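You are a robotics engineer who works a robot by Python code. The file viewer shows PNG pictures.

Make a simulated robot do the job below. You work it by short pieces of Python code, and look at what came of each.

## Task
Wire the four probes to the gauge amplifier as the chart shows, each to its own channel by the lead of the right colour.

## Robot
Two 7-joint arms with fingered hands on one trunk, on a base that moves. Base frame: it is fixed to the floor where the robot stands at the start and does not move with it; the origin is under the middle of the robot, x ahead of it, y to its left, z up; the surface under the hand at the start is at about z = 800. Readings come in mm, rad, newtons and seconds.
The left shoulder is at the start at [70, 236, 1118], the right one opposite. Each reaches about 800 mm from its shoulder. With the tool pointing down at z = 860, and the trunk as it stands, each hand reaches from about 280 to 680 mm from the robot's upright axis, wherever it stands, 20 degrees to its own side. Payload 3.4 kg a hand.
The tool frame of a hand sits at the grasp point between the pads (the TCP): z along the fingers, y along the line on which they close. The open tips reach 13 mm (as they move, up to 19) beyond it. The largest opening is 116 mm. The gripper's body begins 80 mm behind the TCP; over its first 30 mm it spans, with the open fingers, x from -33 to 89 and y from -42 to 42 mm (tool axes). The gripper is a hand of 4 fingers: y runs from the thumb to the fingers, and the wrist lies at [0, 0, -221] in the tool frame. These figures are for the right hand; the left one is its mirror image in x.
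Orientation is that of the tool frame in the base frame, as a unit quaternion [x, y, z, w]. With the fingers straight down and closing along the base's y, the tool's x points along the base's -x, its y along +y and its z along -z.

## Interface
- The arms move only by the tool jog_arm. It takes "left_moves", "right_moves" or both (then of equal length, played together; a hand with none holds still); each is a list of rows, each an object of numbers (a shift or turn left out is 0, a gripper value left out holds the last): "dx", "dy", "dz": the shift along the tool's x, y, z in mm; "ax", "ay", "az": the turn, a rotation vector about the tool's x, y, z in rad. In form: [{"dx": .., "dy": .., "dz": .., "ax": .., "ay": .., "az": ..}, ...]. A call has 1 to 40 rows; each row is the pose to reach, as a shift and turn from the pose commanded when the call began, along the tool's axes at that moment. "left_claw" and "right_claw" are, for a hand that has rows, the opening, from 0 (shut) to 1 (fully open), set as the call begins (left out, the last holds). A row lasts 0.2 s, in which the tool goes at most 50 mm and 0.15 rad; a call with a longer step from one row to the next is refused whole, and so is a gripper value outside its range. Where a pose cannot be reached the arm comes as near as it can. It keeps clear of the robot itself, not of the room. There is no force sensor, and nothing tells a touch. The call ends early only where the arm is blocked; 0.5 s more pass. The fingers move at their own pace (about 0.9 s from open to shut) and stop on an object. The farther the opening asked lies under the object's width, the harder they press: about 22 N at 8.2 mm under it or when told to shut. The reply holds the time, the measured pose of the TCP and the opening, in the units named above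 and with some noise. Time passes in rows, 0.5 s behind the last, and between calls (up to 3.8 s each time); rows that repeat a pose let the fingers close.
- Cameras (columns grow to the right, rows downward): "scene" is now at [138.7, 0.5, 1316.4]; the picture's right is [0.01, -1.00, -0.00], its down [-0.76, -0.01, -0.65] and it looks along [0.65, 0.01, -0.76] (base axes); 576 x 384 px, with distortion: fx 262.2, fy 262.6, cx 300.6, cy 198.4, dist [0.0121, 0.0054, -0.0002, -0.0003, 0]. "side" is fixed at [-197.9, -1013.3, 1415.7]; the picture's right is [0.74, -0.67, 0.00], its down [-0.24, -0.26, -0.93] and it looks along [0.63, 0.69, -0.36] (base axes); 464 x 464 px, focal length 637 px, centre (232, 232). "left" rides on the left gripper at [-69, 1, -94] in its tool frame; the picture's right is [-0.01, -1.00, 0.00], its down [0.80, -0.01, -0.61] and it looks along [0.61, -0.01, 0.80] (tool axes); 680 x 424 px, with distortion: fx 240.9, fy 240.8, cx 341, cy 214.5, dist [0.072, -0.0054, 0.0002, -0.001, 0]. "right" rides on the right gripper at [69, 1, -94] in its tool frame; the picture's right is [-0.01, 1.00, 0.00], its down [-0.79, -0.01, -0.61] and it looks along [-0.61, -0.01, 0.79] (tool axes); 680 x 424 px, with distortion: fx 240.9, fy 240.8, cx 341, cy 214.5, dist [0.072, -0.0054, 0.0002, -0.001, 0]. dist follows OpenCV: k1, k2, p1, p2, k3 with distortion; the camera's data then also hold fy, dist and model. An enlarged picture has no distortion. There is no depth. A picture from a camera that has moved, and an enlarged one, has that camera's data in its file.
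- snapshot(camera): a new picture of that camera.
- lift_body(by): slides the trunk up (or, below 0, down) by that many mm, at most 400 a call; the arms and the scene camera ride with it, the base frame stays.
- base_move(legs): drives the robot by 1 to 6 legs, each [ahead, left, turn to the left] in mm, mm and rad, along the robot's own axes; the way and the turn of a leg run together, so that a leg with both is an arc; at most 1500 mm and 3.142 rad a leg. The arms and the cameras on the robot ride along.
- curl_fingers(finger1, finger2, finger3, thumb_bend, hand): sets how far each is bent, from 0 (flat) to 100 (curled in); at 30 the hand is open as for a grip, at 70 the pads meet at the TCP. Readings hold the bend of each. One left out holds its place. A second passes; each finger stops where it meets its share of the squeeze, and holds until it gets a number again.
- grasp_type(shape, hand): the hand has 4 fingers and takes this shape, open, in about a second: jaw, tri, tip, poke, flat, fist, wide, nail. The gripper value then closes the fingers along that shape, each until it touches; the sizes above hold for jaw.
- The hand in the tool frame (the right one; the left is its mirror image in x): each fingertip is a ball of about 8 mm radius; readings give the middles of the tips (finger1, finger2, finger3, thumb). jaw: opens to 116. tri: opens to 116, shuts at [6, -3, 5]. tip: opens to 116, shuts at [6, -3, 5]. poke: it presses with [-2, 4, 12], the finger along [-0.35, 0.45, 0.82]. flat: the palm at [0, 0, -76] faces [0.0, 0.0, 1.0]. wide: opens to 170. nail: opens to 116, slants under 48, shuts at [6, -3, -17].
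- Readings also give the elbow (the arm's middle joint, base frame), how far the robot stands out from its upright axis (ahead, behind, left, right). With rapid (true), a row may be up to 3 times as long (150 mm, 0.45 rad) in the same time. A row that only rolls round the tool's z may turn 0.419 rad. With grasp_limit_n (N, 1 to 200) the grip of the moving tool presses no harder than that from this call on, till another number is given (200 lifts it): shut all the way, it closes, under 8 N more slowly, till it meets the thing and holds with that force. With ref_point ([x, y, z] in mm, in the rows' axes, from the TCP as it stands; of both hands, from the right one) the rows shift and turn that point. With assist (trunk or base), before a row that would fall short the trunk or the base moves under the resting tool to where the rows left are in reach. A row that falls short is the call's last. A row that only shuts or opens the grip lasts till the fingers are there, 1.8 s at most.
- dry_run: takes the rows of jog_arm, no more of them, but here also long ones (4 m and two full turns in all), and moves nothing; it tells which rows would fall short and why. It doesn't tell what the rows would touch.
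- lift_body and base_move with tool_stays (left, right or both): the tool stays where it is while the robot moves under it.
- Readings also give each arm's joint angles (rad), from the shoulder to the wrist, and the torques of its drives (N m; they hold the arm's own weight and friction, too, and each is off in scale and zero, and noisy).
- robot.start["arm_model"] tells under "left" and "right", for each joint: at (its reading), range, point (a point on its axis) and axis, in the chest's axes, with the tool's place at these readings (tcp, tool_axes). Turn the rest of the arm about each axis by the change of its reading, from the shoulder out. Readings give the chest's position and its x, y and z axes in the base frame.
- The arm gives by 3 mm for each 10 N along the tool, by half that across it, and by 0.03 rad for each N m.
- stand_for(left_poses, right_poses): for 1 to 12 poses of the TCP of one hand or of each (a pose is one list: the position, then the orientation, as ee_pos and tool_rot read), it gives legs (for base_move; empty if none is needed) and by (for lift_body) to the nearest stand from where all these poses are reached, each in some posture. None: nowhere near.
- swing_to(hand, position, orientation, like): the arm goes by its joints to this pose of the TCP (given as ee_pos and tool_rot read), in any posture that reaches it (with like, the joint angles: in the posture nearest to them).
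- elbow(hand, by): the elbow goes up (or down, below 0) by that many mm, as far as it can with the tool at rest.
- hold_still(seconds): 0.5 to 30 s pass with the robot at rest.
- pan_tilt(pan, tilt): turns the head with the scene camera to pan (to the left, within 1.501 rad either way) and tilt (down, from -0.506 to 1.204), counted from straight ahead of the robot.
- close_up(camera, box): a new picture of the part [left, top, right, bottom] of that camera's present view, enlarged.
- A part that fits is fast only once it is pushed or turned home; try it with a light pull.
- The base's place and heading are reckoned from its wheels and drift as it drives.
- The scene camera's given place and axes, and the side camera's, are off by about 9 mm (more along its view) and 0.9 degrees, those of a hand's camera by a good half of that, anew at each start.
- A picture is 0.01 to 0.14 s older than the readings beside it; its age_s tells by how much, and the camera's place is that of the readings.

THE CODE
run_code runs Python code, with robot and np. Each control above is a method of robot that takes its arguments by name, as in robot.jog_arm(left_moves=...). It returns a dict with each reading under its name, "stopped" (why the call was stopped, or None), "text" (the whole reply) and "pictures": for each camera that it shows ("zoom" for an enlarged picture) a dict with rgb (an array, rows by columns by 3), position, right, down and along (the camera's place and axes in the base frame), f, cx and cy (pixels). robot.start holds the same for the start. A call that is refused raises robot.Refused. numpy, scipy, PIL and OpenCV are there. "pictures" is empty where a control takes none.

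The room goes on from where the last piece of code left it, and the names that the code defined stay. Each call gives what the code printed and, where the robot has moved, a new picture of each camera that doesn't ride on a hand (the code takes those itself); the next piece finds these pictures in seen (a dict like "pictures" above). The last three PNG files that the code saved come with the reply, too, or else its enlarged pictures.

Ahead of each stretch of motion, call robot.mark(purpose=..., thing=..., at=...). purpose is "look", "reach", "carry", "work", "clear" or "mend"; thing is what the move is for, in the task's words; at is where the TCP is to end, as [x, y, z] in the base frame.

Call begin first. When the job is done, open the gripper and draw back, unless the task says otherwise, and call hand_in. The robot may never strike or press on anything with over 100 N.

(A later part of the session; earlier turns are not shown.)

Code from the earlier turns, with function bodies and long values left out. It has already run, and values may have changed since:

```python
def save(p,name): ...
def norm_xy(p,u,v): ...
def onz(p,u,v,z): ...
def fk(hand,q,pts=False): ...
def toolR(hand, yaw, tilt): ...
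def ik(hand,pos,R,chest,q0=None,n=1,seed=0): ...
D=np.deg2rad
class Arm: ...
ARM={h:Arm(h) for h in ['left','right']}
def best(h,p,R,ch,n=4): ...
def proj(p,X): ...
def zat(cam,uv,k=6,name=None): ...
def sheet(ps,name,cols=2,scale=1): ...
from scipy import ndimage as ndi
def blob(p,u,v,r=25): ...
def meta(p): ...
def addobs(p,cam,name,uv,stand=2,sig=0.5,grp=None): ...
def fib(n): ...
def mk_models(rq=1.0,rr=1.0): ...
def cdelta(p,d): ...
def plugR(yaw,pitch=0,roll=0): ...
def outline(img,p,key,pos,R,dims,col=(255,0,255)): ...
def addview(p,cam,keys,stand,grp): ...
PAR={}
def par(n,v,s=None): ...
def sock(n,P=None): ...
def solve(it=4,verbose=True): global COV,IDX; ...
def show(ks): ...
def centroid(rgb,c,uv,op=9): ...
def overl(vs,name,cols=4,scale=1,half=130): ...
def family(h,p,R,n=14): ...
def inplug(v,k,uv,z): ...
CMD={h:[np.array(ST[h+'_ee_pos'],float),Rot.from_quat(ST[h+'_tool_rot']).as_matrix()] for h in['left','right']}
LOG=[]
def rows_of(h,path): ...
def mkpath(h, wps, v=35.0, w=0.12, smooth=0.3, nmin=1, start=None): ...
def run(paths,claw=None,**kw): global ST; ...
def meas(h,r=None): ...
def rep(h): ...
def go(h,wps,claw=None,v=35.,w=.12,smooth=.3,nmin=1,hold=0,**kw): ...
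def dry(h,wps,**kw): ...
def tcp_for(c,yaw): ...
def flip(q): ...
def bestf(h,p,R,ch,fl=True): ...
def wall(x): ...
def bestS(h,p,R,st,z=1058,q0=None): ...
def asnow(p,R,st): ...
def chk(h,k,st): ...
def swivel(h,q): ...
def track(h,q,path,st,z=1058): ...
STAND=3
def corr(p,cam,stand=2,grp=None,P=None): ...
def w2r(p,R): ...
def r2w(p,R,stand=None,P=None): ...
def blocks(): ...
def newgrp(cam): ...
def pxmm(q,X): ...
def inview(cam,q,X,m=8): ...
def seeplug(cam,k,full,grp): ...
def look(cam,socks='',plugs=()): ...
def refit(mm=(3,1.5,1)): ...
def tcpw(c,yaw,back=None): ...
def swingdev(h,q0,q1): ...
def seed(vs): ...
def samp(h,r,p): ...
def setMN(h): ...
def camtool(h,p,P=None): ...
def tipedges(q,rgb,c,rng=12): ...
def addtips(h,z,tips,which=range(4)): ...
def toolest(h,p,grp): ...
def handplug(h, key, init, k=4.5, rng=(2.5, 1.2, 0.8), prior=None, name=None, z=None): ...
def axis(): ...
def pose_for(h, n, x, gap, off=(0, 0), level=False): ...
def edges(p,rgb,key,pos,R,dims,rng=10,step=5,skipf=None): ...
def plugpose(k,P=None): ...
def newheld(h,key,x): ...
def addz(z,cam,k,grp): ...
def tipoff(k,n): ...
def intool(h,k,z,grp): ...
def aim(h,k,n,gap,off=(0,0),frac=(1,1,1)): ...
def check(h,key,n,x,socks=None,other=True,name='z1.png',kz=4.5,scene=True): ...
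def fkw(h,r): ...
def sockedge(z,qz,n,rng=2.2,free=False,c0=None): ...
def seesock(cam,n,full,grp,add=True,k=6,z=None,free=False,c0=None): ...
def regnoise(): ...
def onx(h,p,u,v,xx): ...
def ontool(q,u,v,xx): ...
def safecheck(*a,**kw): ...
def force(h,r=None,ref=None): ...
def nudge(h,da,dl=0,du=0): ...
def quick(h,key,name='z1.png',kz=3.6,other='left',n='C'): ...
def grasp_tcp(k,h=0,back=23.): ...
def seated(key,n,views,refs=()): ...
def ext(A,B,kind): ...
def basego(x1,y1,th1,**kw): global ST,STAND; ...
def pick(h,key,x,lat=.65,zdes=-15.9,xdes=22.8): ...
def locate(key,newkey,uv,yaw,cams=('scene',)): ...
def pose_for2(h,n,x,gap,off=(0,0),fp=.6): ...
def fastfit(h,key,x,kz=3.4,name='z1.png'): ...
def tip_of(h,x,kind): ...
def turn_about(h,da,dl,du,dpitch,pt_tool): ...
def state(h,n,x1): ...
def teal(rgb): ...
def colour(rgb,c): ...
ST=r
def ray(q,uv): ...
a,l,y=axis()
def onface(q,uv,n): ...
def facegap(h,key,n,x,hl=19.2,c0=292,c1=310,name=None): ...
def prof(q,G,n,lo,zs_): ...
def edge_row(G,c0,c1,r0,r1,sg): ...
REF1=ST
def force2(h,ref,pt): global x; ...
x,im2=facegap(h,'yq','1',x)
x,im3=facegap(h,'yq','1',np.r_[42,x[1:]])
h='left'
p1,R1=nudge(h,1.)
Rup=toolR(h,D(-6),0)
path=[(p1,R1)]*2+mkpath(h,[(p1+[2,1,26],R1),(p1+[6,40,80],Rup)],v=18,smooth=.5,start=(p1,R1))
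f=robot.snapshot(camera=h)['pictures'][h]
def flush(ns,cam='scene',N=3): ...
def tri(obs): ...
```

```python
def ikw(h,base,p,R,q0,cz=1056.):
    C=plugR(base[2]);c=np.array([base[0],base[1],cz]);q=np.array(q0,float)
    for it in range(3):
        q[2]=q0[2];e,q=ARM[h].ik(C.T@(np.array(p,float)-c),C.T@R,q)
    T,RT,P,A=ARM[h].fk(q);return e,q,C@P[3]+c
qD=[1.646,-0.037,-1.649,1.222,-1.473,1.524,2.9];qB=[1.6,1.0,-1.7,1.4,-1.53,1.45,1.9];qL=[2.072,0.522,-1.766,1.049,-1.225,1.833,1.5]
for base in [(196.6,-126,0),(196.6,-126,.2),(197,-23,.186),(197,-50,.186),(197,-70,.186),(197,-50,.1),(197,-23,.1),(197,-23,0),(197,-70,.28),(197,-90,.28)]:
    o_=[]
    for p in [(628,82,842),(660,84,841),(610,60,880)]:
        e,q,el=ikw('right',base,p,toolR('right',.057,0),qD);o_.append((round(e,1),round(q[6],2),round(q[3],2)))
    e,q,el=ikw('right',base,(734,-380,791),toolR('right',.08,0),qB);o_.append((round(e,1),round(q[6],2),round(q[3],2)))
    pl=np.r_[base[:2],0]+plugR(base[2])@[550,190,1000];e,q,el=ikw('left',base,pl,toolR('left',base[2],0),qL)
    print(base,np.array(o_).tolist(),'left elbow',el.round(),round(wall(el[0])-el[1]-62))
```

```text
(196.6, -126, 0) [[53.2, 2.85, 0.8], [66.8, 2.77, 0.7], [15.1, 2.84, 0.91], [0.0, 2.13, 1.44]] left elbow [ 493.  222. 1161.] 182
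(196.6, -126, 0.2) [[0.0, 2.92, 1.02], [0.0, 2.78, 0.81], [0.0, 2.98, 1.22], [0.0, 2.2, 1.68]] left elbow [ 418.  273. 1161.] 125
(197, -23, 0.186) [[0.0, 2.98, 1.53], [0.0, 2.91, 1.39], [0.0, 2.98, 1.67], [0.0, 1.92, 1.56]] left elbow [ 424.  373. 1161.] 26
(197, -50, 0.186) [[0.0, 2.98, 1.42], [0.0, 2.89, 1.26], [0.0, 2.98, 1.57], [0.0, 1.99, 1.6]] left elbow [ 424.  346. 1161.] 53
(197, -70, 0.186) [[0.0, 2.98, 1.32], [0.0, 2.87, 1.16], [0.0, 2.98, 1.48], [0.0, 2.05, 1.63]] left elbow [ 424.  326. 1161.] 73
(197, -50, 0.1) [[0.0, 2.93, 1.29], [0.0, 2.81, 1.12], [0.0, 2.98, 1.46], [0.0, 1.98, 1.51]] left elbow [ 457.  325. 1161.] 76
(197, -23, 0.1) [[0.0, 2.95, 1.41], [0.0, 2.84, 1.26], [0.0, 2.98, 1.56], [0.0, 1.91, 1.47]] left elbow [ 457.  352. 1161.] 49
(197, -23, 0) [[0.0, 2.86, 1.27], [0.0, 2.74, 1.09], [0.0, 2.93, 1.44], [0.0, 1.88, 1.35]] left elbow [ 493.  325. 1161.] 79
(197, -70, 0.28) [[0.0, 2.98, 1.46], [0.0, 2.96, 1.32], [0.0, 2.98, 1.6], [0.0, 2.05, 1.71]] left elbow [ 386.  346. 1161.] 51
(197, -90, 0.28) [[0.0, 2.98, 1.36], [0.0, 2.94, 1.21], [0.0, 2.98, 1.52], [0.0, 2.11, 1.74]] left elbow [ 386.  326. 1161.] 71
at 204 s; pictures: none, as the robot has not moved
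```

```python
base=(197,-35,0)
for rel in [(550,190,1000),(560,260,1020),(570,270,1020),(560,280,1040),(580,280,1000),(540,260,1060)]:
    pl=np.r_[base[:2],0]+rel
    for j3 in (-1.77,-1.5):
        e,q,el=ikw('left',base,pl,toolR('left',0,0),np.r_[qL[:2],j3,qL[3:]]);print(rel,round(e,1),q.round(2),el.round(),round(wall(el[0])-el[1]-62))
print(PAR['Pbq'],PAR['Pbr'])
f,i,v=look('scene','2D',['bq','br']);f2,i2,v2=look('right','',['bq']);refit((3,1.5,1));overl(v+v2,'z1.png',half=130);print(PAR['Pbq'],PAR['Pbr'])
```

```text
(550, 190, 1000) 0.0 [ 2.02  0.52 -1.78  1.18 -1.22  1.74  2.22] [ 493.  312. 1161.] 91
(550, 190, 1000) 0.0 [ 1.89  0.53 -1.55  1.18 -1.38  1.84  2.25] [ 502.  315. 1135.] 89
(560, 260, 1020) 0.0 [ 2.04  0.59 -1.79  1.06 -1.26  1.81  2.03] [ 483.  331. 1161.] 71
(560, 260, 1020) 0.0 [ 1.91  0.6  -1.54  1.06 -1.43  1.9   2.06] [ 491.  333. 1139.] 70
(570, 270, 1020) 0.0 [ 2.03  0.57 -1.79  0.98 -1.27  1.82  1.98] [ 487.  325. 1159.] 78
(570, 270, 1020) 0.0 [ 1.91  0.58 -1.54  0.98 -1.45  1.9   1.99] [ 495.  327. 1139.] 77
(560, 280, 1040) 0.0 [ 2.07  0.59 -1.78  0.99 -1.26  1.86  1.97] [ 480.  331. 1167.] 71
(560, 280, 1040) 0.0 [ 1.95  0.6  -1.54  0.99 -1.44  1.95  1.99] [ 488.  333. 1147.] 70
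(580, 280, 1000) 0.0 [ 1.98  0.57 -1.79  0.94 -1.29  1.78  1.94] [ 492.  325. 1150.] 78
(580, 280, 1000) 0.0 [ 1.87  0.58 -1.55  0.94 -1.47  1.87  1.95] [ 498.  327. 1129.] 77
(540, 260, 1060) 0.0 [ 2.13  0.61 -1.78  1.08 -1.22  1.88  2.06] [ 472.  334. 1178.] 68
(540, 260, 1060) 0.0 [ 2.    0.62 -1.54  1.09 -1.38  1.98  2.08] [ 482.  336. 1156.] 66
[ 761.06 -424.51    0.08] [ 757.57 -376.39    0.08]
  scene 2 off (left,up) [-0.1  0.1] size [ 0.01 -0.03] inl 0.89 OK
  scene D off (left,up) [-0.03  0.06] size [ 0.04 -0.13] inl 0.90 OK
chi 0.12111251297833463 5842
chi 0.12028584970058782 5840
chi 0.12028089110055268 5840
[ 761.01 -424.49    0.08] [ 757.54 -376.38    0.08]
at 204 s; pictures: z1.png
```

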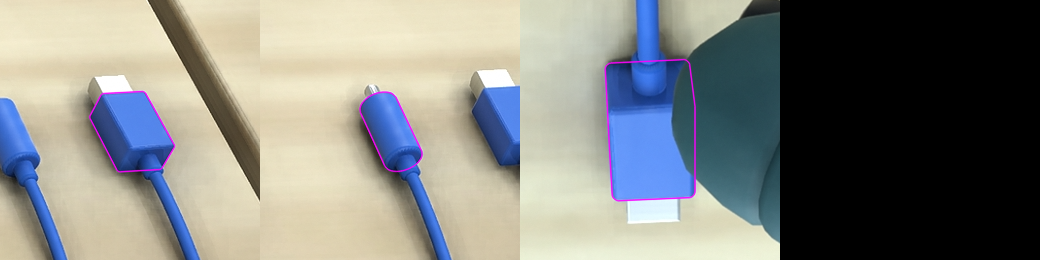

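```python
print(ST['right_elbow'])
for base in [(196.6,-126,0),(197,-35,0),(197,-23,0),(197,-23,.05),(197,-35,.06)]:
    for p in [(738,-426,791),(690,-400,860),(630,-300,885),(650,-150,842),(734,-378,791)]:
        e,q,el=ikw('right',base,p,toolR('right',.07,0),qB);print(base,p,round(e,1),q.round(2),el.round())
zd=zat('side',[420,340],2.6);save(zd,'z1.png')
```

```text
[343.4, -625.9, 1076.4]
(196.6, -126, 0) (738, -426, 791) 0.0 [ 1.57  0.86 -1.7   1.39 -1.55  1.44  2.02] [ 463. -552. 1052.]
(196.6, -126, 0) (690, -400, 860) 0.0 [ 1.72  0.98 -1.69  1.68 -1.48  1.57  2.2 ] [ 439. -573. 1080.]
(196.6, -126, 0) (630, -300, 885) 0.0 [ 1.8   0.87 -1.68  1.94 -1.41  1.58  2.57] [ 458. -552. 1098.]
(196.6, -126, 0) (650, -150, 842) 0.0 [ 1.68  0.35 -1.68  1.62 -1.47  1.5   2.76] [ 529. -429. 1082.]
(196.6, -126, 0) (734, -378, 791) 0.0 [ 1.57  0.79 -1.7   1.44 -1.55  1.44  2.15] [ 477. -536. 1052.]
(197, -35, 0) (738, -426, 791) 0.0 [ 1.56  0.98 -1.7   1.26 -1.53  1.44  1.78] [ 441. -482. 1051.]
(197, -35, 0) (690, -400, 860) 0.0 [ 1.72  1.13 -1.69  1.59 -1.5   1.59  1.95] [ 405. -507. 1075.]
(197, -35, 0) (630, -300, 885) 0.0 [ 1.8   1.12 -1.68  1.96 -1.44  1.62  2.33] [ 405. -505. 1087.]
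(197, -35, 0) (650, -150, 842) 0.0 [ 1.69  0.65 -1.69  1.8  -1.49  1.51  2.64] [ 498. -414. 1081.]
(197, -35, 0) (734, -378, 791) 0.0 [ 1.56  0.94 -1.7   1.37 -1.55  1.44  1.92] [ 448. -476. 1052.]
(197, -23, 0) (738, -426, 791) 0.0 [ 1.56  0.99 -1.7   1.23 -1.53  1.44  1.75] [ 439. -471. 1051.]
(197, -23, 0) (690, -400, 860) 0.0 [ 1.72  1.15 -1.7   1.57 -1.51  1.59  1.92] [ 401. -497. 1074.]
(197, -23, 0) (630, -300, 885) 0.0 [ 1.8   1.15 -1.69  1.95 -1.44  1.63  2.3 ] [ 398. -497. 1085.]
(197, -23, 0) (650, -150, 842) 0.0 [ 1.69  0.69 -1.69  1.82 -1.49  1.51  2.62] [ 493. -411. 1080.]
(197, -23, 0) (734, -378, 791) 0.0 [ 1.56  0.96 -1.7   1.35 -1.54  1.44  1.89] [ 445. -466. 1052.]
(197, -23, 0.05) (738, -426, 791) 0.0 [ 1.56  1.09 -1.7   1.3  -1.54  1.44  1.76] [ 440. -476. 1052.]
(197, -23, 0.05) (690, -400, 860) 0.0 [ 1.73  1.25 -1.7   1.62 -1.52  1.6   1.93] [ 402. -499. 1072.]
(197, -23, 0.05) (630, -300, 885) 0.0 [ 1.81  1.24 -1.69  2.   -1.45  1.64  2.31] [ 401. -499. 1081.]
(197, -23, 0.05) (650, -150, 842) 0.0 [ 1.69  0.77 -1.69  1.87 -1.5   1.51  2.65] [ 499. -414. 1079.]
(197, -23, 0.05) (734, -378, 791) 0.0 [ 1.57  1.06 -1.7   1.42 -1.55  1.44  1.91] [ 446. -471. 1052.]
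(197, -35, 0.06) (738, -426, 791) 0.0 [ 1.56  1.1  -1.7   1.34 -1.54  1.44  1.8 ] [ 442. -487. 1052.]
(197, -35, 0.06) (690, -400, 860) 0.0 [ 1.73  1.25 -1.7   1.65 -1.52  1.6   1.96] [ 406. -510. 1072.]
(197, -35, 0.06) (630, -300, 885) 0.0 [ 1.81  1.23 -1.69  2.02 -1.45  1.64  2.35] [ 408. -508. 1082.]
(197, -35, 0.06) (650, -150, 842) 0.0 [ 1.69  0.75 -1.69  1.87 -1.5   1.51  2.67] [ 506. -418. 1079.]
(197, -35, 0.06) (734, -378, 791) 0.0 [ 1.57  1.06 -1.7   1.45 -1.55  1.44  1.94] [ 450. -481. 1052.]
at 204 s; pictures: z1.png
```

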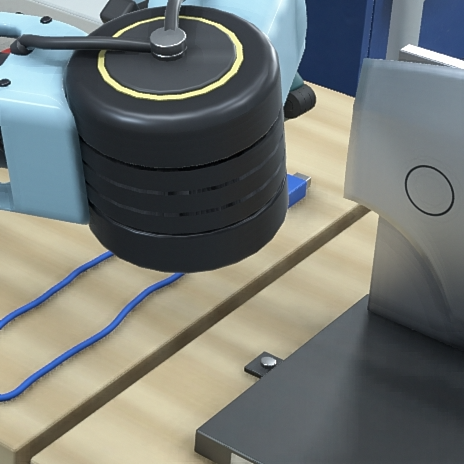

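```python
h='left';pk=np.array([737,164,1010.]);Rk=toolR(h,0,0)
robot.mark(purpose='clear',thing='left hand clear of the yellow lead and the probes',at=[float(a_) for a_ in pk])
r=go(h,[([680,20,985],toolR(h,D(-4),0)),(pk,Rk)],v=36,smooth=.7)
el=np.array(r['left_elbow']);print(el,'margin after step',wall(el[0])-(el[1]+96)-62)
g,yw=grasp_tcp('bq')
if wall(el[0])-(el[1]+96)-62>20 and not r['stopped']:
    robot.mark(purpose='reach',thing='flat plug of the blue lead',at=[float(a_) for a_ in g])
    r=basego(196.6,-30,0.)
    f,i,v=look('scene','D2',['bq','br']);refit()
    print(PAR['st%d'%STAND],PAR['st%d'%(STAND-1)])
```

```text
left t 207.7 pos [ 736.3  165.1 1010.4] err [-0.7  1.1  0.4] rot err mrad [2. 4. 4.] w 30.4 
  tips [[-18.9, 23.4, 4.7], [19.3, 23.0, 5.3], [19.8, -23.1, 4.8], [-19.1, -23.2, 5.5]] bend [60.0, 59.0, 59.0, 60.0] 
  q [1.941, 0.763, -1.587, 1.234, -1.393, 1.887, 2.077] tq [13.35, -3.16, 4.38, -0.56, 0.06, 0.17, -0.06] chest z 1056.9
[ 469.5  278.5 1134.3] margin after step 27.261500000000012
None [199.6, -33.8, -0.001] [200.4, -32.3, 1056.6] [1.0, -0.0005, -0.0026] [590.0, 263.0, 466.0, 564.0]
left [ 739.38  258.82 1010.  ] [ 739.5  260.5 1010.8] [-0.01  4.    0.4 ] [471.5, 372.6, 1136.0]
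right [ 596.33 -364.38  915.  ] [ 596.7 -361.8  915.2] [3.95 4.04 1.35] [348.0, -531.4, 1076.1]
  scene D off (left,up) [0.77 0.12] size [-0.02 -0.03] inl 0.95 OK
  scene 2 off (left,up) [0.89 0.29] size [-0.   -0.02] inl 0.89 OK
chi 0.12170439751745003 5915
chi 0.11963904001361418 5913
chi 0.11966974328518898 5913
[-0.29  0.06 -0.  ] [-0.18  0.48  0.  ]
at 210 s; pictures: scene, side, 813_zoom.png, 814_zoom.png, 815_zoom.png
```

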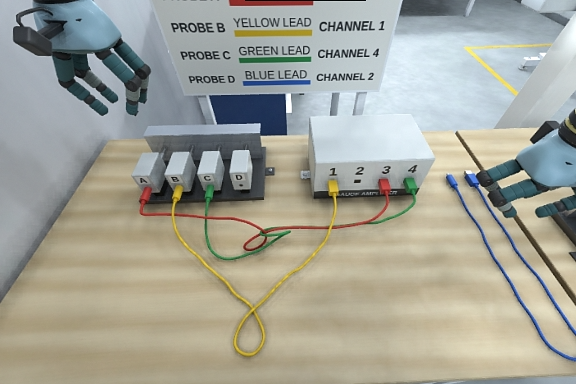

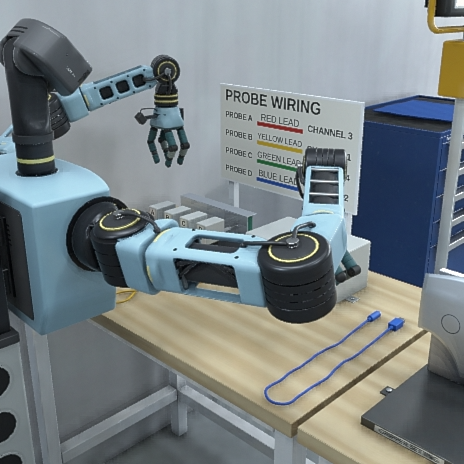

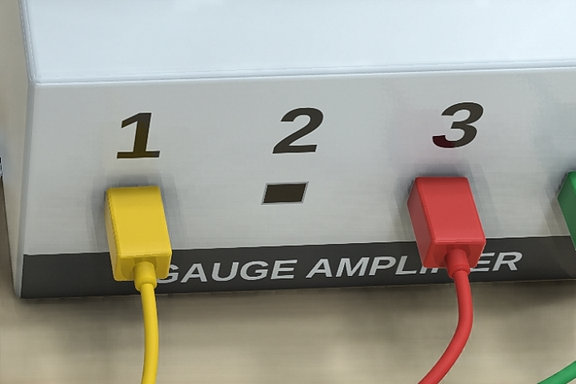

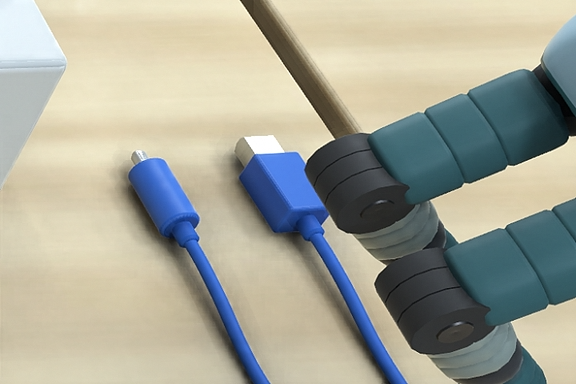

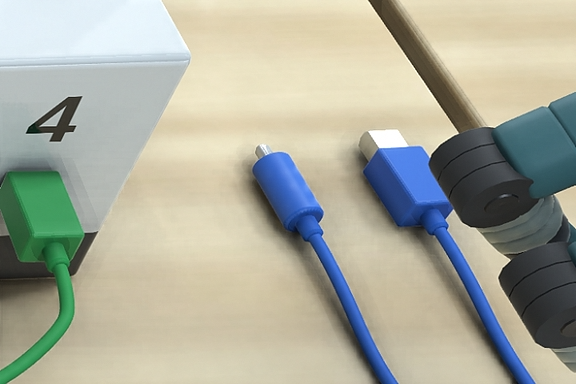

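```python
h='right'
g,yw=grasp_tcp('br');Rg=toolR(h,yw,0);gh,Rh=w2r(g+[0,0,35],Rg)
robot.mark(purpose='reach',thing='round plug of the blue lead',at=[float(a_) for a_ in w2r(g,Rg)[0]])
r=go(h,[(gh+[-45,2,45],Rh),(gh+[-8,0,14],Rh),(gh,Rh)],claw=.185,v=30,smooth=.7)
print(r['right_elbow'])
f,i,v=look(h,'',['br']);g_=v[0]['grp'];refit((3,1.5,1));pe,Re=toolest(h,f,g_)
x,z,im=handplug(h,'br',np.r_[Re.T@(plugpose('br')[0]-pe),0,0,0],k=4,prior=[3,3,3,.05,.005,.001])
sheet([f['rgb'],im],'z1.png')
```

```text
right t 211.7 pos [ 734.8 -374.9  824.8] err [-0.31  2.92 -1.97] rot err mrad [1.77 6.07 0.98] w 21.2 
  tips [[19.5, 19.1, -17.7], [-18.9, 18.0, -17.3], [-18.9, -17.5, -17.1], [19.3, -18.5, -16.8]] bend [68.0, 68.0, 68.0, 48.0] 
  q [1.59, 0.97, -1.621, 1.407, -1.552, 1.539, 1.929] tq [11.25, -0.27, 6.31, 0.05, -0.08, -0.02, 0.03] chest z 1057.6
[445.3, -475.9, 1057.2]
chi 0.11968117992104059 5950
chi 0.11907180817027205 5950
chi 0.11906119982344676 5950
plug in tool [-21.87  -3.57  18.26] yaw,pitch(down+),roll deg [-0.18  0.08 -0.  ] sd [0.17 0.02 0.2 ] [0.11 0.26 0.06] n 119 rms mm 0.05
at 212 s; pictures: scene, side, z1.png
```

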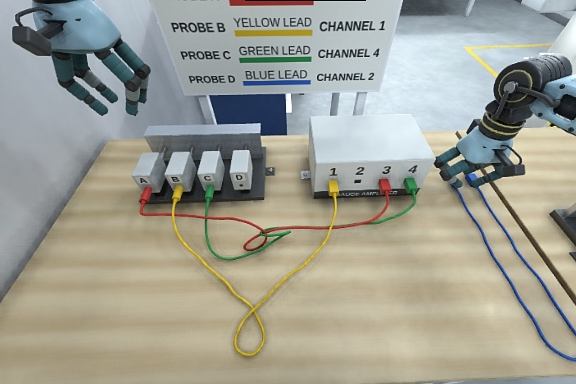

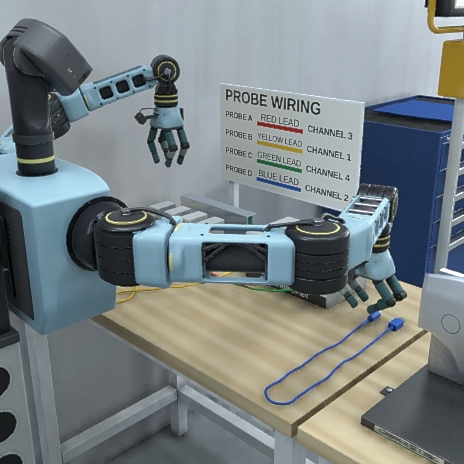

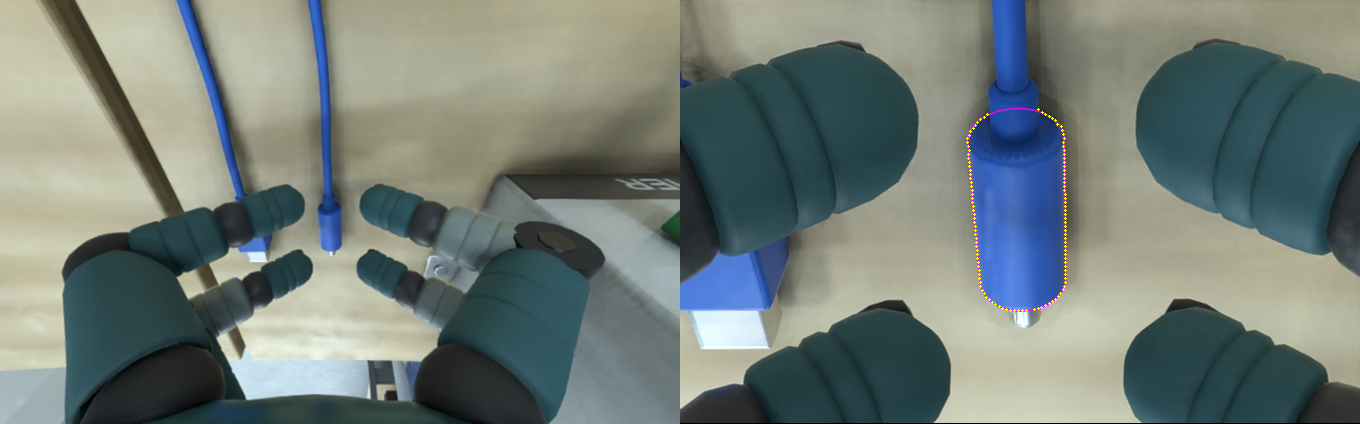

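```python
x=pick('right','br',x,lat=.6,zdes=-17.8,xdes=22.2)
```

```text
right t 213.2 pos [ 736.1 -376.5  792.7] err [1.16 3.42 1.99] rot err mrad [1.85 4.07 4.04] w 21.2 
  tips [[19.5, 19.1, -17.7], [-18.9, 18.0, -17.3], [-18.9, -17.5, -17.1], [19.3, -18.5, -16.8]] bend [68.0, 68.0, 68.0, 48.0] 
  q [1.566, 0.963, -1.688, 1.393, -1.55, 1.449, 1.922] tq [10.98, 0.19, 6.03, 0.12, -0.06, -0.05, 0.06] chest z 1055.7
plug in tool [-22.12  -1.33 -15.15] yaw,pitch(down+),roll deg [ 0.03 -0.58 -0.05] sd [0.26 0.03 0.22] [0.12 0.42 0.57] n 105 rms mm 0.09
right t 214.2 pos [ 736.2 -376.6  792.2] err [1.26 3.32 1.49] rot err mrad [1.85 4.07 4.04] w 7.7 
  tips [[19.4, 7.2, -22.0], [-18.8, 12.4, -18.9], [-19.0, -11.9, -18.0], [19.1, -7.4, -21.3]] bend [77.0, 73.0, 73.0, 50.0] 
  q [1.564, 0.963, -1.688, 1.393, -1.552, 1.449, 1.922] tq [11.96, -0.04, 6.31, 0.04, 0.03, 0.09, 0.06] chest z 1055.6
plug in tool [-21.35   0.01 -15.94] yaw,pitch(down+),roll deg [ 0.2   0.25 -0.05] sd [0.52 0.04 0.47] [0.14 0.76 0.06] n 59 rms mm 0.07
at 215 s; pictures: scene, side, z1.png
```

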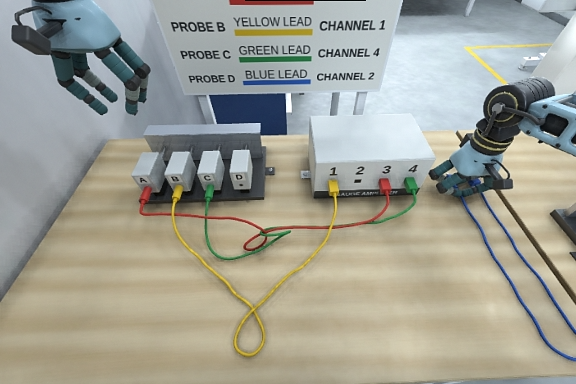

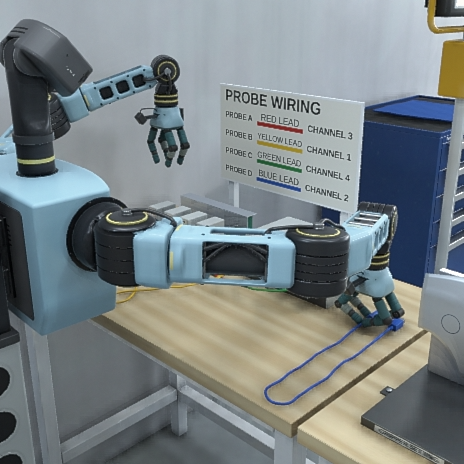

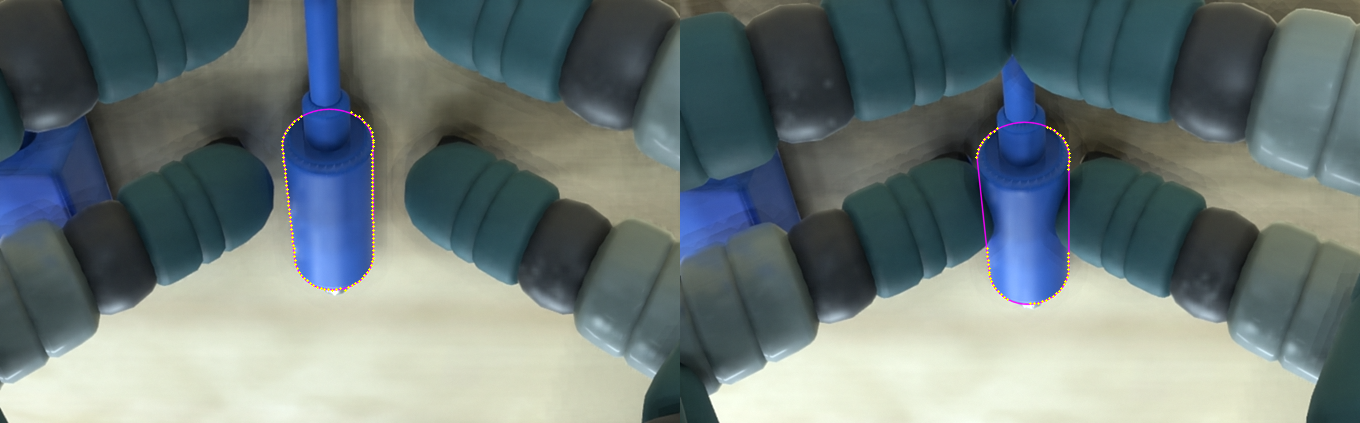

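```python
s=robot.snapshot(camera='right');print({k_:s[k_] for k_ in s if k_ in('time_s','right_fingertips','right_ee_pos','right_bend','right_gripper_width')})
x1,im=fastfit('right','br',x)
for r_ in LOG:
    if 30<r_['time_s']<60: print(r_['time_s'],r_['right_ee_pos'],r_['right_fingertips'],r_['right_gripper_width'])
```

```text
{}
plug in tool [-21.07   0.03 -16.21] yaw,pitch(down+),roll deg [ 0.2   0.58 -0.05] sd [0.54 0.04 0.48] [0.12 0.79 0.06] n 67 rms mm 0.07
30.9 [627.6, 155.4, 844.2] [[19.3, 25.2, -15.8], [-19.4, 26.8, -15.2], [-19.2, -24.6, -15.9], [19.3, -24.7, -16.6]] 36.4
32.8 [634.6, 159.6, 793.2] [[19.3, 21.0, -17.9], [-19.6, 20.1, -17.8], [-18.9, -21.5, -16.9], [17.3, -21.2, -16.6]] 26.0
35.5 [634.6, 159.5, 793.2] [[19.3, 7.7, -19.5], [-18.8, 12.9, -18.0], [-18.7, -11.5, -17.3], [19.2, -7.8, -18.8]] 4.8
38.4 [636.1, 142.3, 842.3] [[18.4, 9.6, -17.2], [-19.0, 13.5, -15.9], [-19.3, -12.9, -15.6], [18.7, -9.8, -16.8]] 4.1
40.1 [645.7, 144.5, 840.6] [[18.4, 9.6, -17.2], [-19.3, 11.9, -15.2], [-19.2, -12.1, -15.7], [18.7, -9.8, -16.8]] 4.0
41.4 [650.4, 144.3, 839.7] [[18.4, 9.6, -17.2], [-18.9, 10.9, -15.9], [-19.2, -12.1, -15.7], [18.7, -9.8, -16.8]] 3.6
42.2 [651.3, 146.0, 840.2] [[18.4, 9.6, -17.2], [-19.2, 10.8, -17.4], [-19.2, -10.4, -17.3], [18.7, -9.8, -16.8]] 3.6
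43.1 [653.0, 144.4, 839.3] [[18.4, 9.6, -17.2], [-19.2, 10.8, -17.4], [-19.2, -10.4, -17.3], [18.7, -9.8, -16.8]] 3.6
44.3 [656.4, 144.0, 840.0] [[18.4, 9.6, -17.2], [-19.2, 10.8, -17.4], [-19.2, -10.4, -17.3], [18.7, -9.8, -16.8]] 3.2
45.4 [659.3, 144.5, 839.6] [[18.4, 9.6, -17.2], [-19.2, 10.8, -17.4], [-19.2, -10.4, -17.3], [18.7, -9.8, -16.8]] 3.2
46.6 [656.6, 143.9, 840.2] [[18.4, 9.6, -17.2], [-19.2, 10.8, -17.4], [-19.2, -10.4, -17.3], [18.8, -10.4, -18.5]] 4.6
48.0 [655.9, 143.9, 838.2] [[19.8, 21.1, -16.9], [-18.5, 11.8, -23.5], [-18.7, -12.3, -23.4], [18.2, -21.2, -16.8]] 22.9
51.4 [565.1, 175.9, 827.3] [[19.0, 21.6, -16.8], [-18.7, 21.8, -16.9], [-19.8, -23.1, -18.1], [18.8, -22.4, -17.2]] 28.4
52.9 [566.0, 175.8, 791.9] [[19.0, 21.6, -16.8], [-18.7, 21.8, -16.9], [-19.8, -23.1, -18.1], [18.8, -22.4, -17.2]] 28.7
53.7 [566.3, 175.7, 792.2] [[19.3, 13.4, -16.7], [-18.8, 15.3, -17.2], [-19.5, -15.2, -17.0], [19.0, -12.7, -16.2]] 10.2
at 215 s; pictures: z1.png
```

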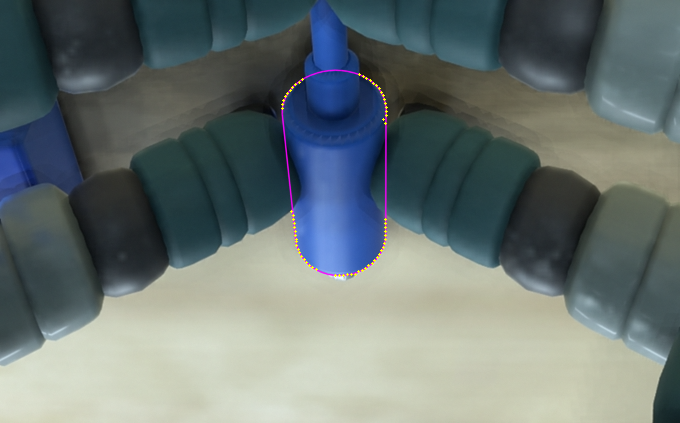

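```python
h='right';p0,R0_=CMD[h];x=x1
xa=np.array([-21.8,0,-14.4,0,0,0.])
pe,Re=w2r(*pose_for(h,'D',xa,11.,off=(0,1.)))
path=[(p0,R0_)]*4+[(p0+[0,0,6],R0_),(p0+[-1,0,14],R0_),(p0+[-5,0,23],R0_)]
path+=mkpath(h,[([695,-376,848],R0_),([650,-355,870],toolR(h,D(3),0)),([622,-290,877],toolR(h,D(0),0)),([616,-100,877],toolR(h,D(-3),0)),([620,20,872],toolR(h,D(-1),0)),([627,68,857],Re),(pe,Re)],v=32,smooth=.4,start=path[-1])
print(len(path),pe)
d_=robot.dry_run(right_moves=rows_of(h,path));print(d_['text'])
if d_['text'].startswith('every row'):
    robot.mark(purpose='carry',thing='round plug of the blue lead, to probe D',at=[float(a_) for a_ in pe])
    r=run({h:path})
    k,x,o,e=safecheck(h,'br','D',xa,'D',other=[],scene='2',kz=3.3)
```

```text
29 [639.76  83.45 842.42]
every row is in reach
right fingertips at the last pose, as now bent (base frame): [[620.0, 92.0, 865.0], [658.0, 99.0, 862.0], [659.0, 75.0, 862.0], [621.0, 77.0, 864.0]]
right t 221.8 pos [637.6  85.9 844.5] err [-2.16  2.45  2.08] rot err mrad [ 0.    0.   -1.41] w 4.3 
  tips [[18.8, 9.4, -18.2], [-19.3, 11.0, -17.7], [-18.0, -11.5, -16.8], [19.0, -10.1, -18.7]] bend [74.0, 73.0, 73.0, 49.0] 
  q [1.642, -0.127, -1.621, 1.208, -1.487, 1.536, 2.847] tq [12.38, 0.46, 5.93, -0.5, 0.01, 0.07, 0.06] chest z 1057.6
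  right D off (left,up) [-0.21 -0.32] size [ 0.03 -0.02] inl 1.00 OK
plug in tool [-21.     0.19 -14.  ] yaw,pitch(down+),roll deg [ 0.22  0.01 -0.  ] sd [0.49 0.04 0.45] [0.14 0.73 0.06] n 63 rms mm 0.08
  scene 2 off (left,up) [ 0.08 -0.  ] size [ 0.01 -0.02] inl 0.91 OK
chi 0.11918094574612893 6004
chi 0.11919026247592963 6004
tip gap,left,up [12.56  3.1   3.39] +- [0.64 0.13 0.38] yaw,pitch(down+),roll [ 0.28 -0.49  0.22] +- [0.23 0.89 0.06]
in tool [-21.35   0.16 -13.69] [ 0.27 -0.53 -0.  ] tool-cmd [-1.34  2.75  2.91] [3.74 0.93 0.31]
at 222 s; pictures: scene, side, z1.png
```

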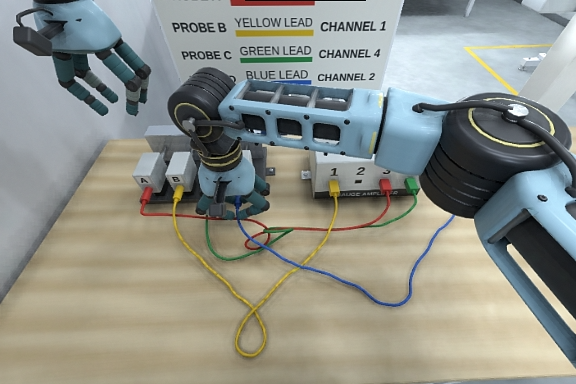

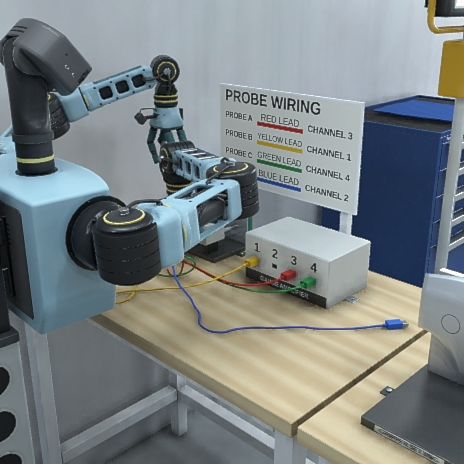

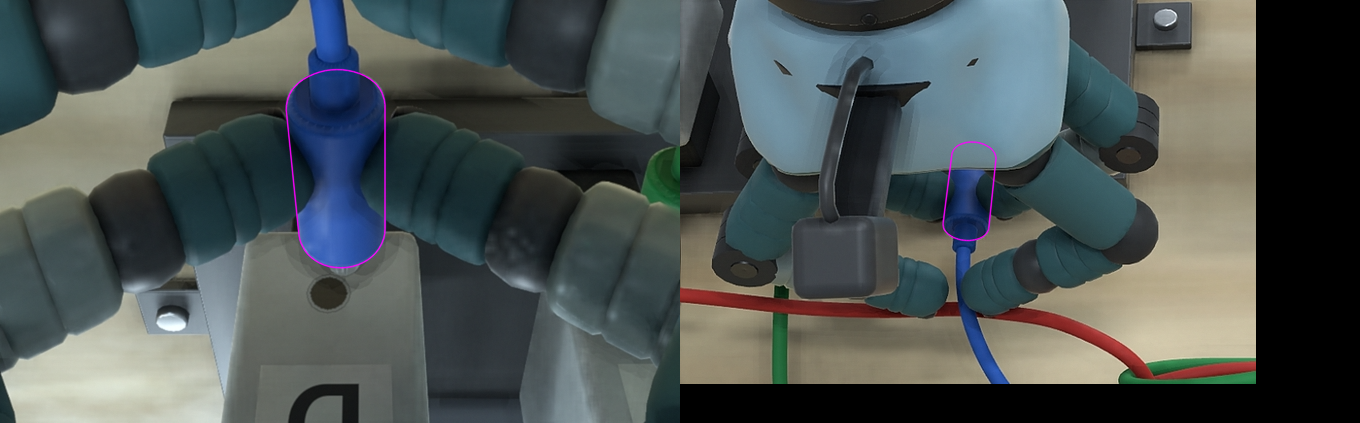

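```python
h='right'
tg=aim(h,k,'D',3.,off=(.8,1.),frac=(0,0,0))
robot.mark(purpose='work',thing='round plug of the blue lead into probe D',at=[float(a_) for a_ in nudge(h,21,-2,-2)[0]])
go(h,[tg],v=6,smooth=.5)
k,x,o,e=safecheck(h,'br','D',x,'D',other=[],scene='2',kz=3.3);REF=ST
```

```text
right t 223.0 pos [647.5  85.1 841.5] err [-1.94  3.39  1.47] rot err mrad [ 0.    0.   -1.41] w 4.3 
  tips [[18.8, 9.4, -18.2], [-19.3, 11.0, -17.7], [-18.0, -11.5, -16.8], [19.0, -10.1, -18.7]] bend [74.0, 73.0, 73.0, 49.0] 
  q [1.635, -0.141, -1.625, 1.155, -1.489, 1.534, 2.806] tq [12.63, 0.71, 5.84, -0.39, -0.02, 0.02, 0.07] chest z 1057.6
  right D off (left,up) [-0.33 -0.29] size [0.05 0.  ] inl 0.57 OK
plug in tool [-20.65   0.19 -14.09] yaw,pitch(down+),roll deg [ 0.38 -0.75 -0.  ] sd [0.49 0.04 0.46] [0.13 0.78 0.06] n 63 rms mm 0.14
  scene 2 off (left,up) [0.08 0.01] size [0. 0.] inl 0.91 OK
chi 0.11946142931739873 6059
chi 0.11974597302007589 6058
tip gap,left,up [2.25 1.72 1.18] +- [0.66 0.12 0.39] yaw,pitch(down+),roll [ 0.37 -1.6   0.11] +- [0.23 0.98 0.06]
in tool [-21.33   0.16 -13.46] [ 0.39 -1.65  0.  ] tool-cmd [-0.6   3.61  2.86] [ 1.94  1.04 -0.09]
at 223 s; pictures: scene, side, z1.png
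```

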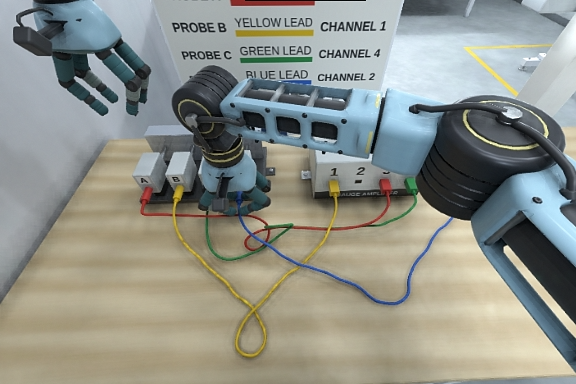

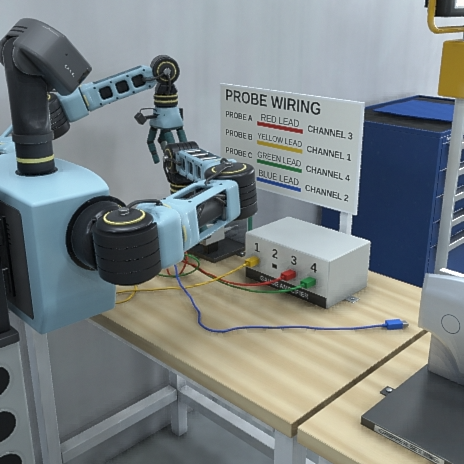

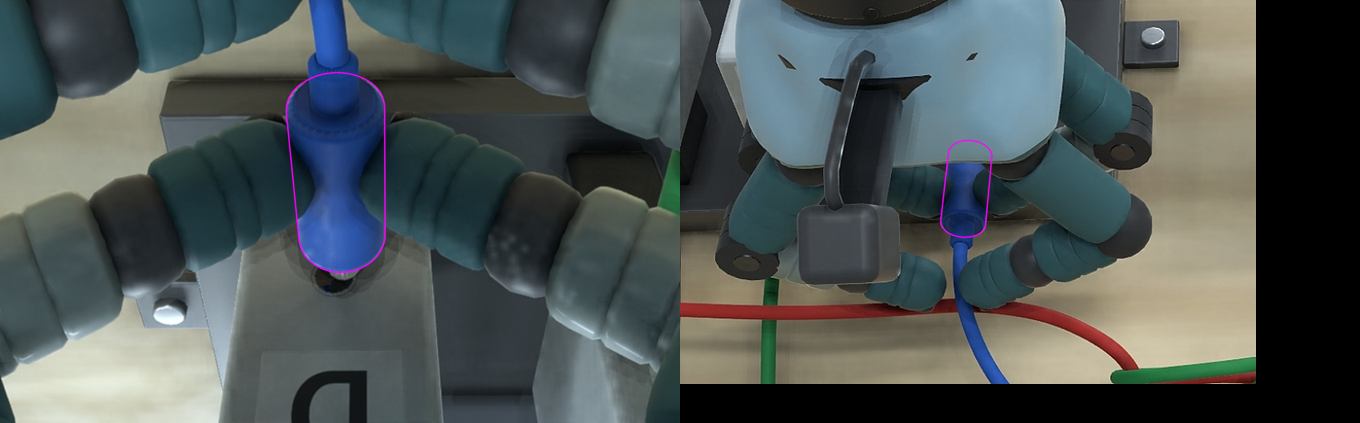

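```python
h='right'
go(h,[aim(h,k,'D',1.3,off=(0.,.1),frac=(0,0,0))],v=2,smooth=.3)
k,x,o,e=safecheck(h,'br','D',x,'D',other=[],scene='2',kz=3.3,name='z2.png');REF=ST
if o is not None and abs(o[1])<.8 and abs(o[2])<1.:
    go(h,[aim(h,k,'D',.3,frac=(0,0,0)),aim(h,k,'D',-6.,frac=(0,0,0))],v=2,smooth=.2);F=force(h,ST,REF)
    x1,im=fastfit(h,'br',x)
    if x1 is not None: x=x1;state(h,'D',x)
```

```text
right t 224.1 pos [649.9  82.7 840.4] err [-0.58  2.65  1.45] rot err mrad [-0.   -0.   -1.41] w 4.6 
  tips [[18.8, 9.4, -18.2], [-19.3, 11.0, -17.7], [-18.0, -11.5, -16.8], [19.0, -10.1, -18.7]] bend [74.0, 73.0, 73.0, 49.0] 
  q [1.634, -0.134, -1.628, 1.159, -1.491, 1.531, 2.805] tq [12.27, 0.1, 5.8, -0.46, 0.01, 0.08, 0.04] chest z 1057.6
  right D off (left,up) [-1.    0.65] size [ 0.01 -0.01] inl 0.68 OK
plug in tool [-20.66   0.24 -13.98] yaw,pitch(down+),roll deg [ 0.31 -0.7   0.  ] sd [0.52 0.04 0.49] [0.13 0.82 0.06] n 60 rms mm 0.13
  scene 2 off (left,up) [ 0.13 -0.05] size [ 0.   -0.02] inl 0.93 OK
chi 0.120302106104833 6113
chi 0.1200911761110048 6113
tip gap,left,up [ 1.14 -0.49 -0.73] +- [0.65 0.12 0.39] yaw,pitch(down+),roll [ 0.36 -0.82  0.22] +- [0.22 0.93 0.06]
in tool [-20.81   0.23 -13.85] [ 0.35 -0.85 -0.  ] tool-cmd [0.17 3.04 1.98] [3.82 0.79 0.13]
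right t 225.5 pos [654.4  84.4 842.1] err [-3.18  3.46  2.42] rot err mrad [-0.    0.    0.58] w 4.6 
  tips [[18.8, 9.4, -18.2], [-19.3, 11.0, -17.7], [-18.0, -11.5, -16.8], [19.0, -10.1, -18.7]] bend [74.0, 73.0, 73.0, 49.0] 
  q [1.632, -0.148, -1.628, 1.119, -1.489, 1.534, 2.779] tq [14.03, 1.8, 5.58, -2.52, -1.29, -0.57, -0.02] chest z 1057.7
force on the plug (in,left,up) N [6.97 0.71 0.24]
plug in tool [-20.12   0.18 -14.06] yaw,pitch(down+),roll deg [-0.06 -0.45 -0.  ] sd [0.67 0.05 0.63] [0.16 1.07 0.06] n 44 rms mm 0.15
plug yaw,pitch [-0.03 -0.45] tip [1.95 0.57 0.51]
at 225 s; pictures: scene, side, z2.png, z1.png
```

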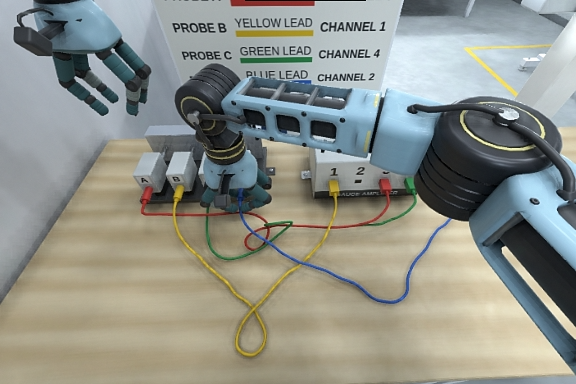

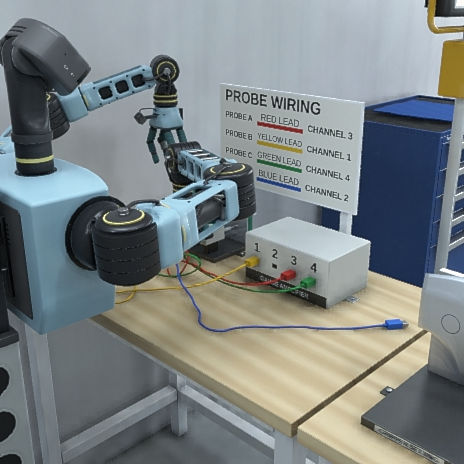

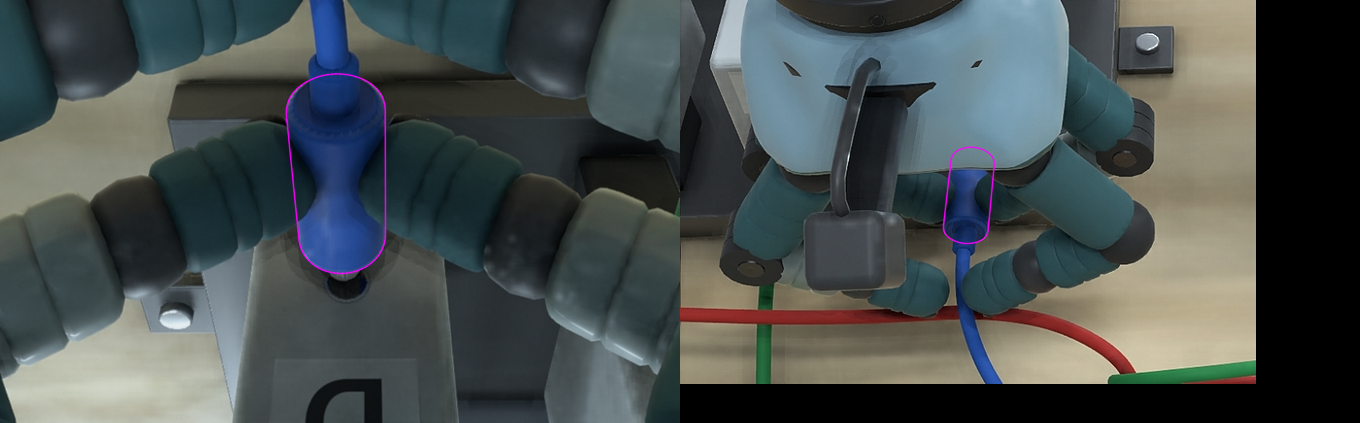

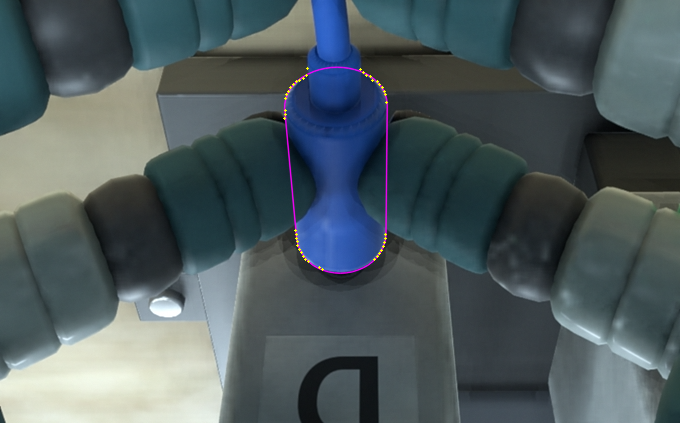

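```python
h='right'
go(h,[nudge(h,9.,0,0)],v=2,smooth=.2);F=force(h,ST,REF)
x1,im=fastfit(h,'br',x,name=None)
if x1 is not None: x=x1;state(h,'D',x)
save({'rgb':im},'z1.png');imP=im
```

```text
right t 226.8 pos [661.7  86.  842.7] err [-4.87  4.54  3.02] rot err mrad [ 2.06 -1.94  0.58] w 4.6 
  tips [[18.8, 9.4, -18.2], [-18.7, 9.5, -17.0], [-18.0, -11.5, -16.8], [19.0, -10.1, -18.7]] bend [74.0, 74.0, 73.0, 49.0] 
  q [1.63, -0.164, -1.628, 1.073, -1.489, 1.534, 2.747] tq [14.34, 3.95, 4.71, -4.34, -2.54, -1.38, -0.02] chest z 1056.7
force on the plug (in,left,up) N [14.38  1.77 -2.53]
plug in tool [-20.11   0.08 -13.54] yaw,pitch(down+),roll deg [-0.41  1.87 -0.  ] sd [0.63 0.19 0.84] [0.91 3.66 0.06] n 14 rms mm 0.10
plug yaw,pitch [-0.38  1.76] tip [ 9.22  1.89 -0.3 ]
at 227 s; pictures: scene, side, z1.png
```

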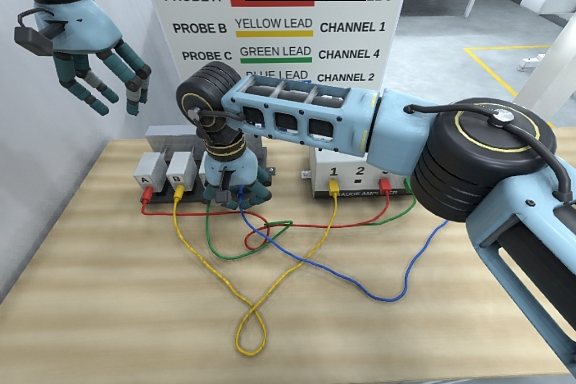

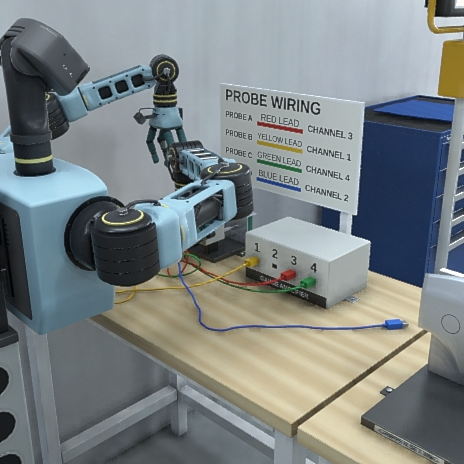

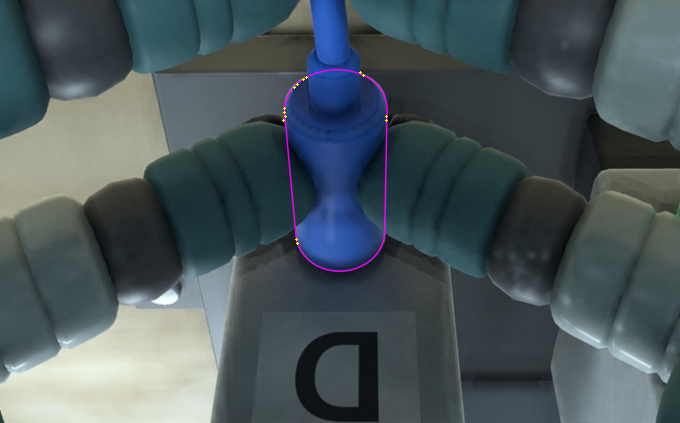

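```python
h='right'
go(h,[nudge(h,-7.2)],v=3,smooth=.3);F=force(h,ST,REF)
x1,im=fastfit(h,'br',x,name=None)
if x1 is not None: state(h,'D',x1)
sheet([imP,im],'z1.png')
```

```text
right t 227.7 pos [661.1  83.4 842.6] err [1.72 2.35 2.92] rot err mrad [ 0.06 -2.    0.58] w 4.4 
  tips [[18.8, 9.4, -18.2], [-18.7, 9.5, -17.0], [-18.8, -10.2, -16.9], [19.0, -10.1, -18.7]] bend [74.0, 74.0, 74.0, 49.0] 
  q [1.634, -0.152, -1.627, 1.101, -1.491, 1.534, 2.765] tq [11.75, 1.44, 4.67, -0.43, -0.01, 0.56, 0.11] chest z 1057.9
force on the plug (in,left,up) N [-0.53 -2.28 -1.69]
plug in tool [-20.38   0.11 -13.86] yaw,pitch(down+),roll deg [-0.29  3.08 -0.  ] sd [0.77 0.38 0.82] [1.8  2.93 0.06] n 11 rms mm 0.09
plug yaw,pitch [-0.25  2.96] tip [ 8.86 -0.59 -0.6 ]
at 228 s; pictures: scene, side, z1.png
```

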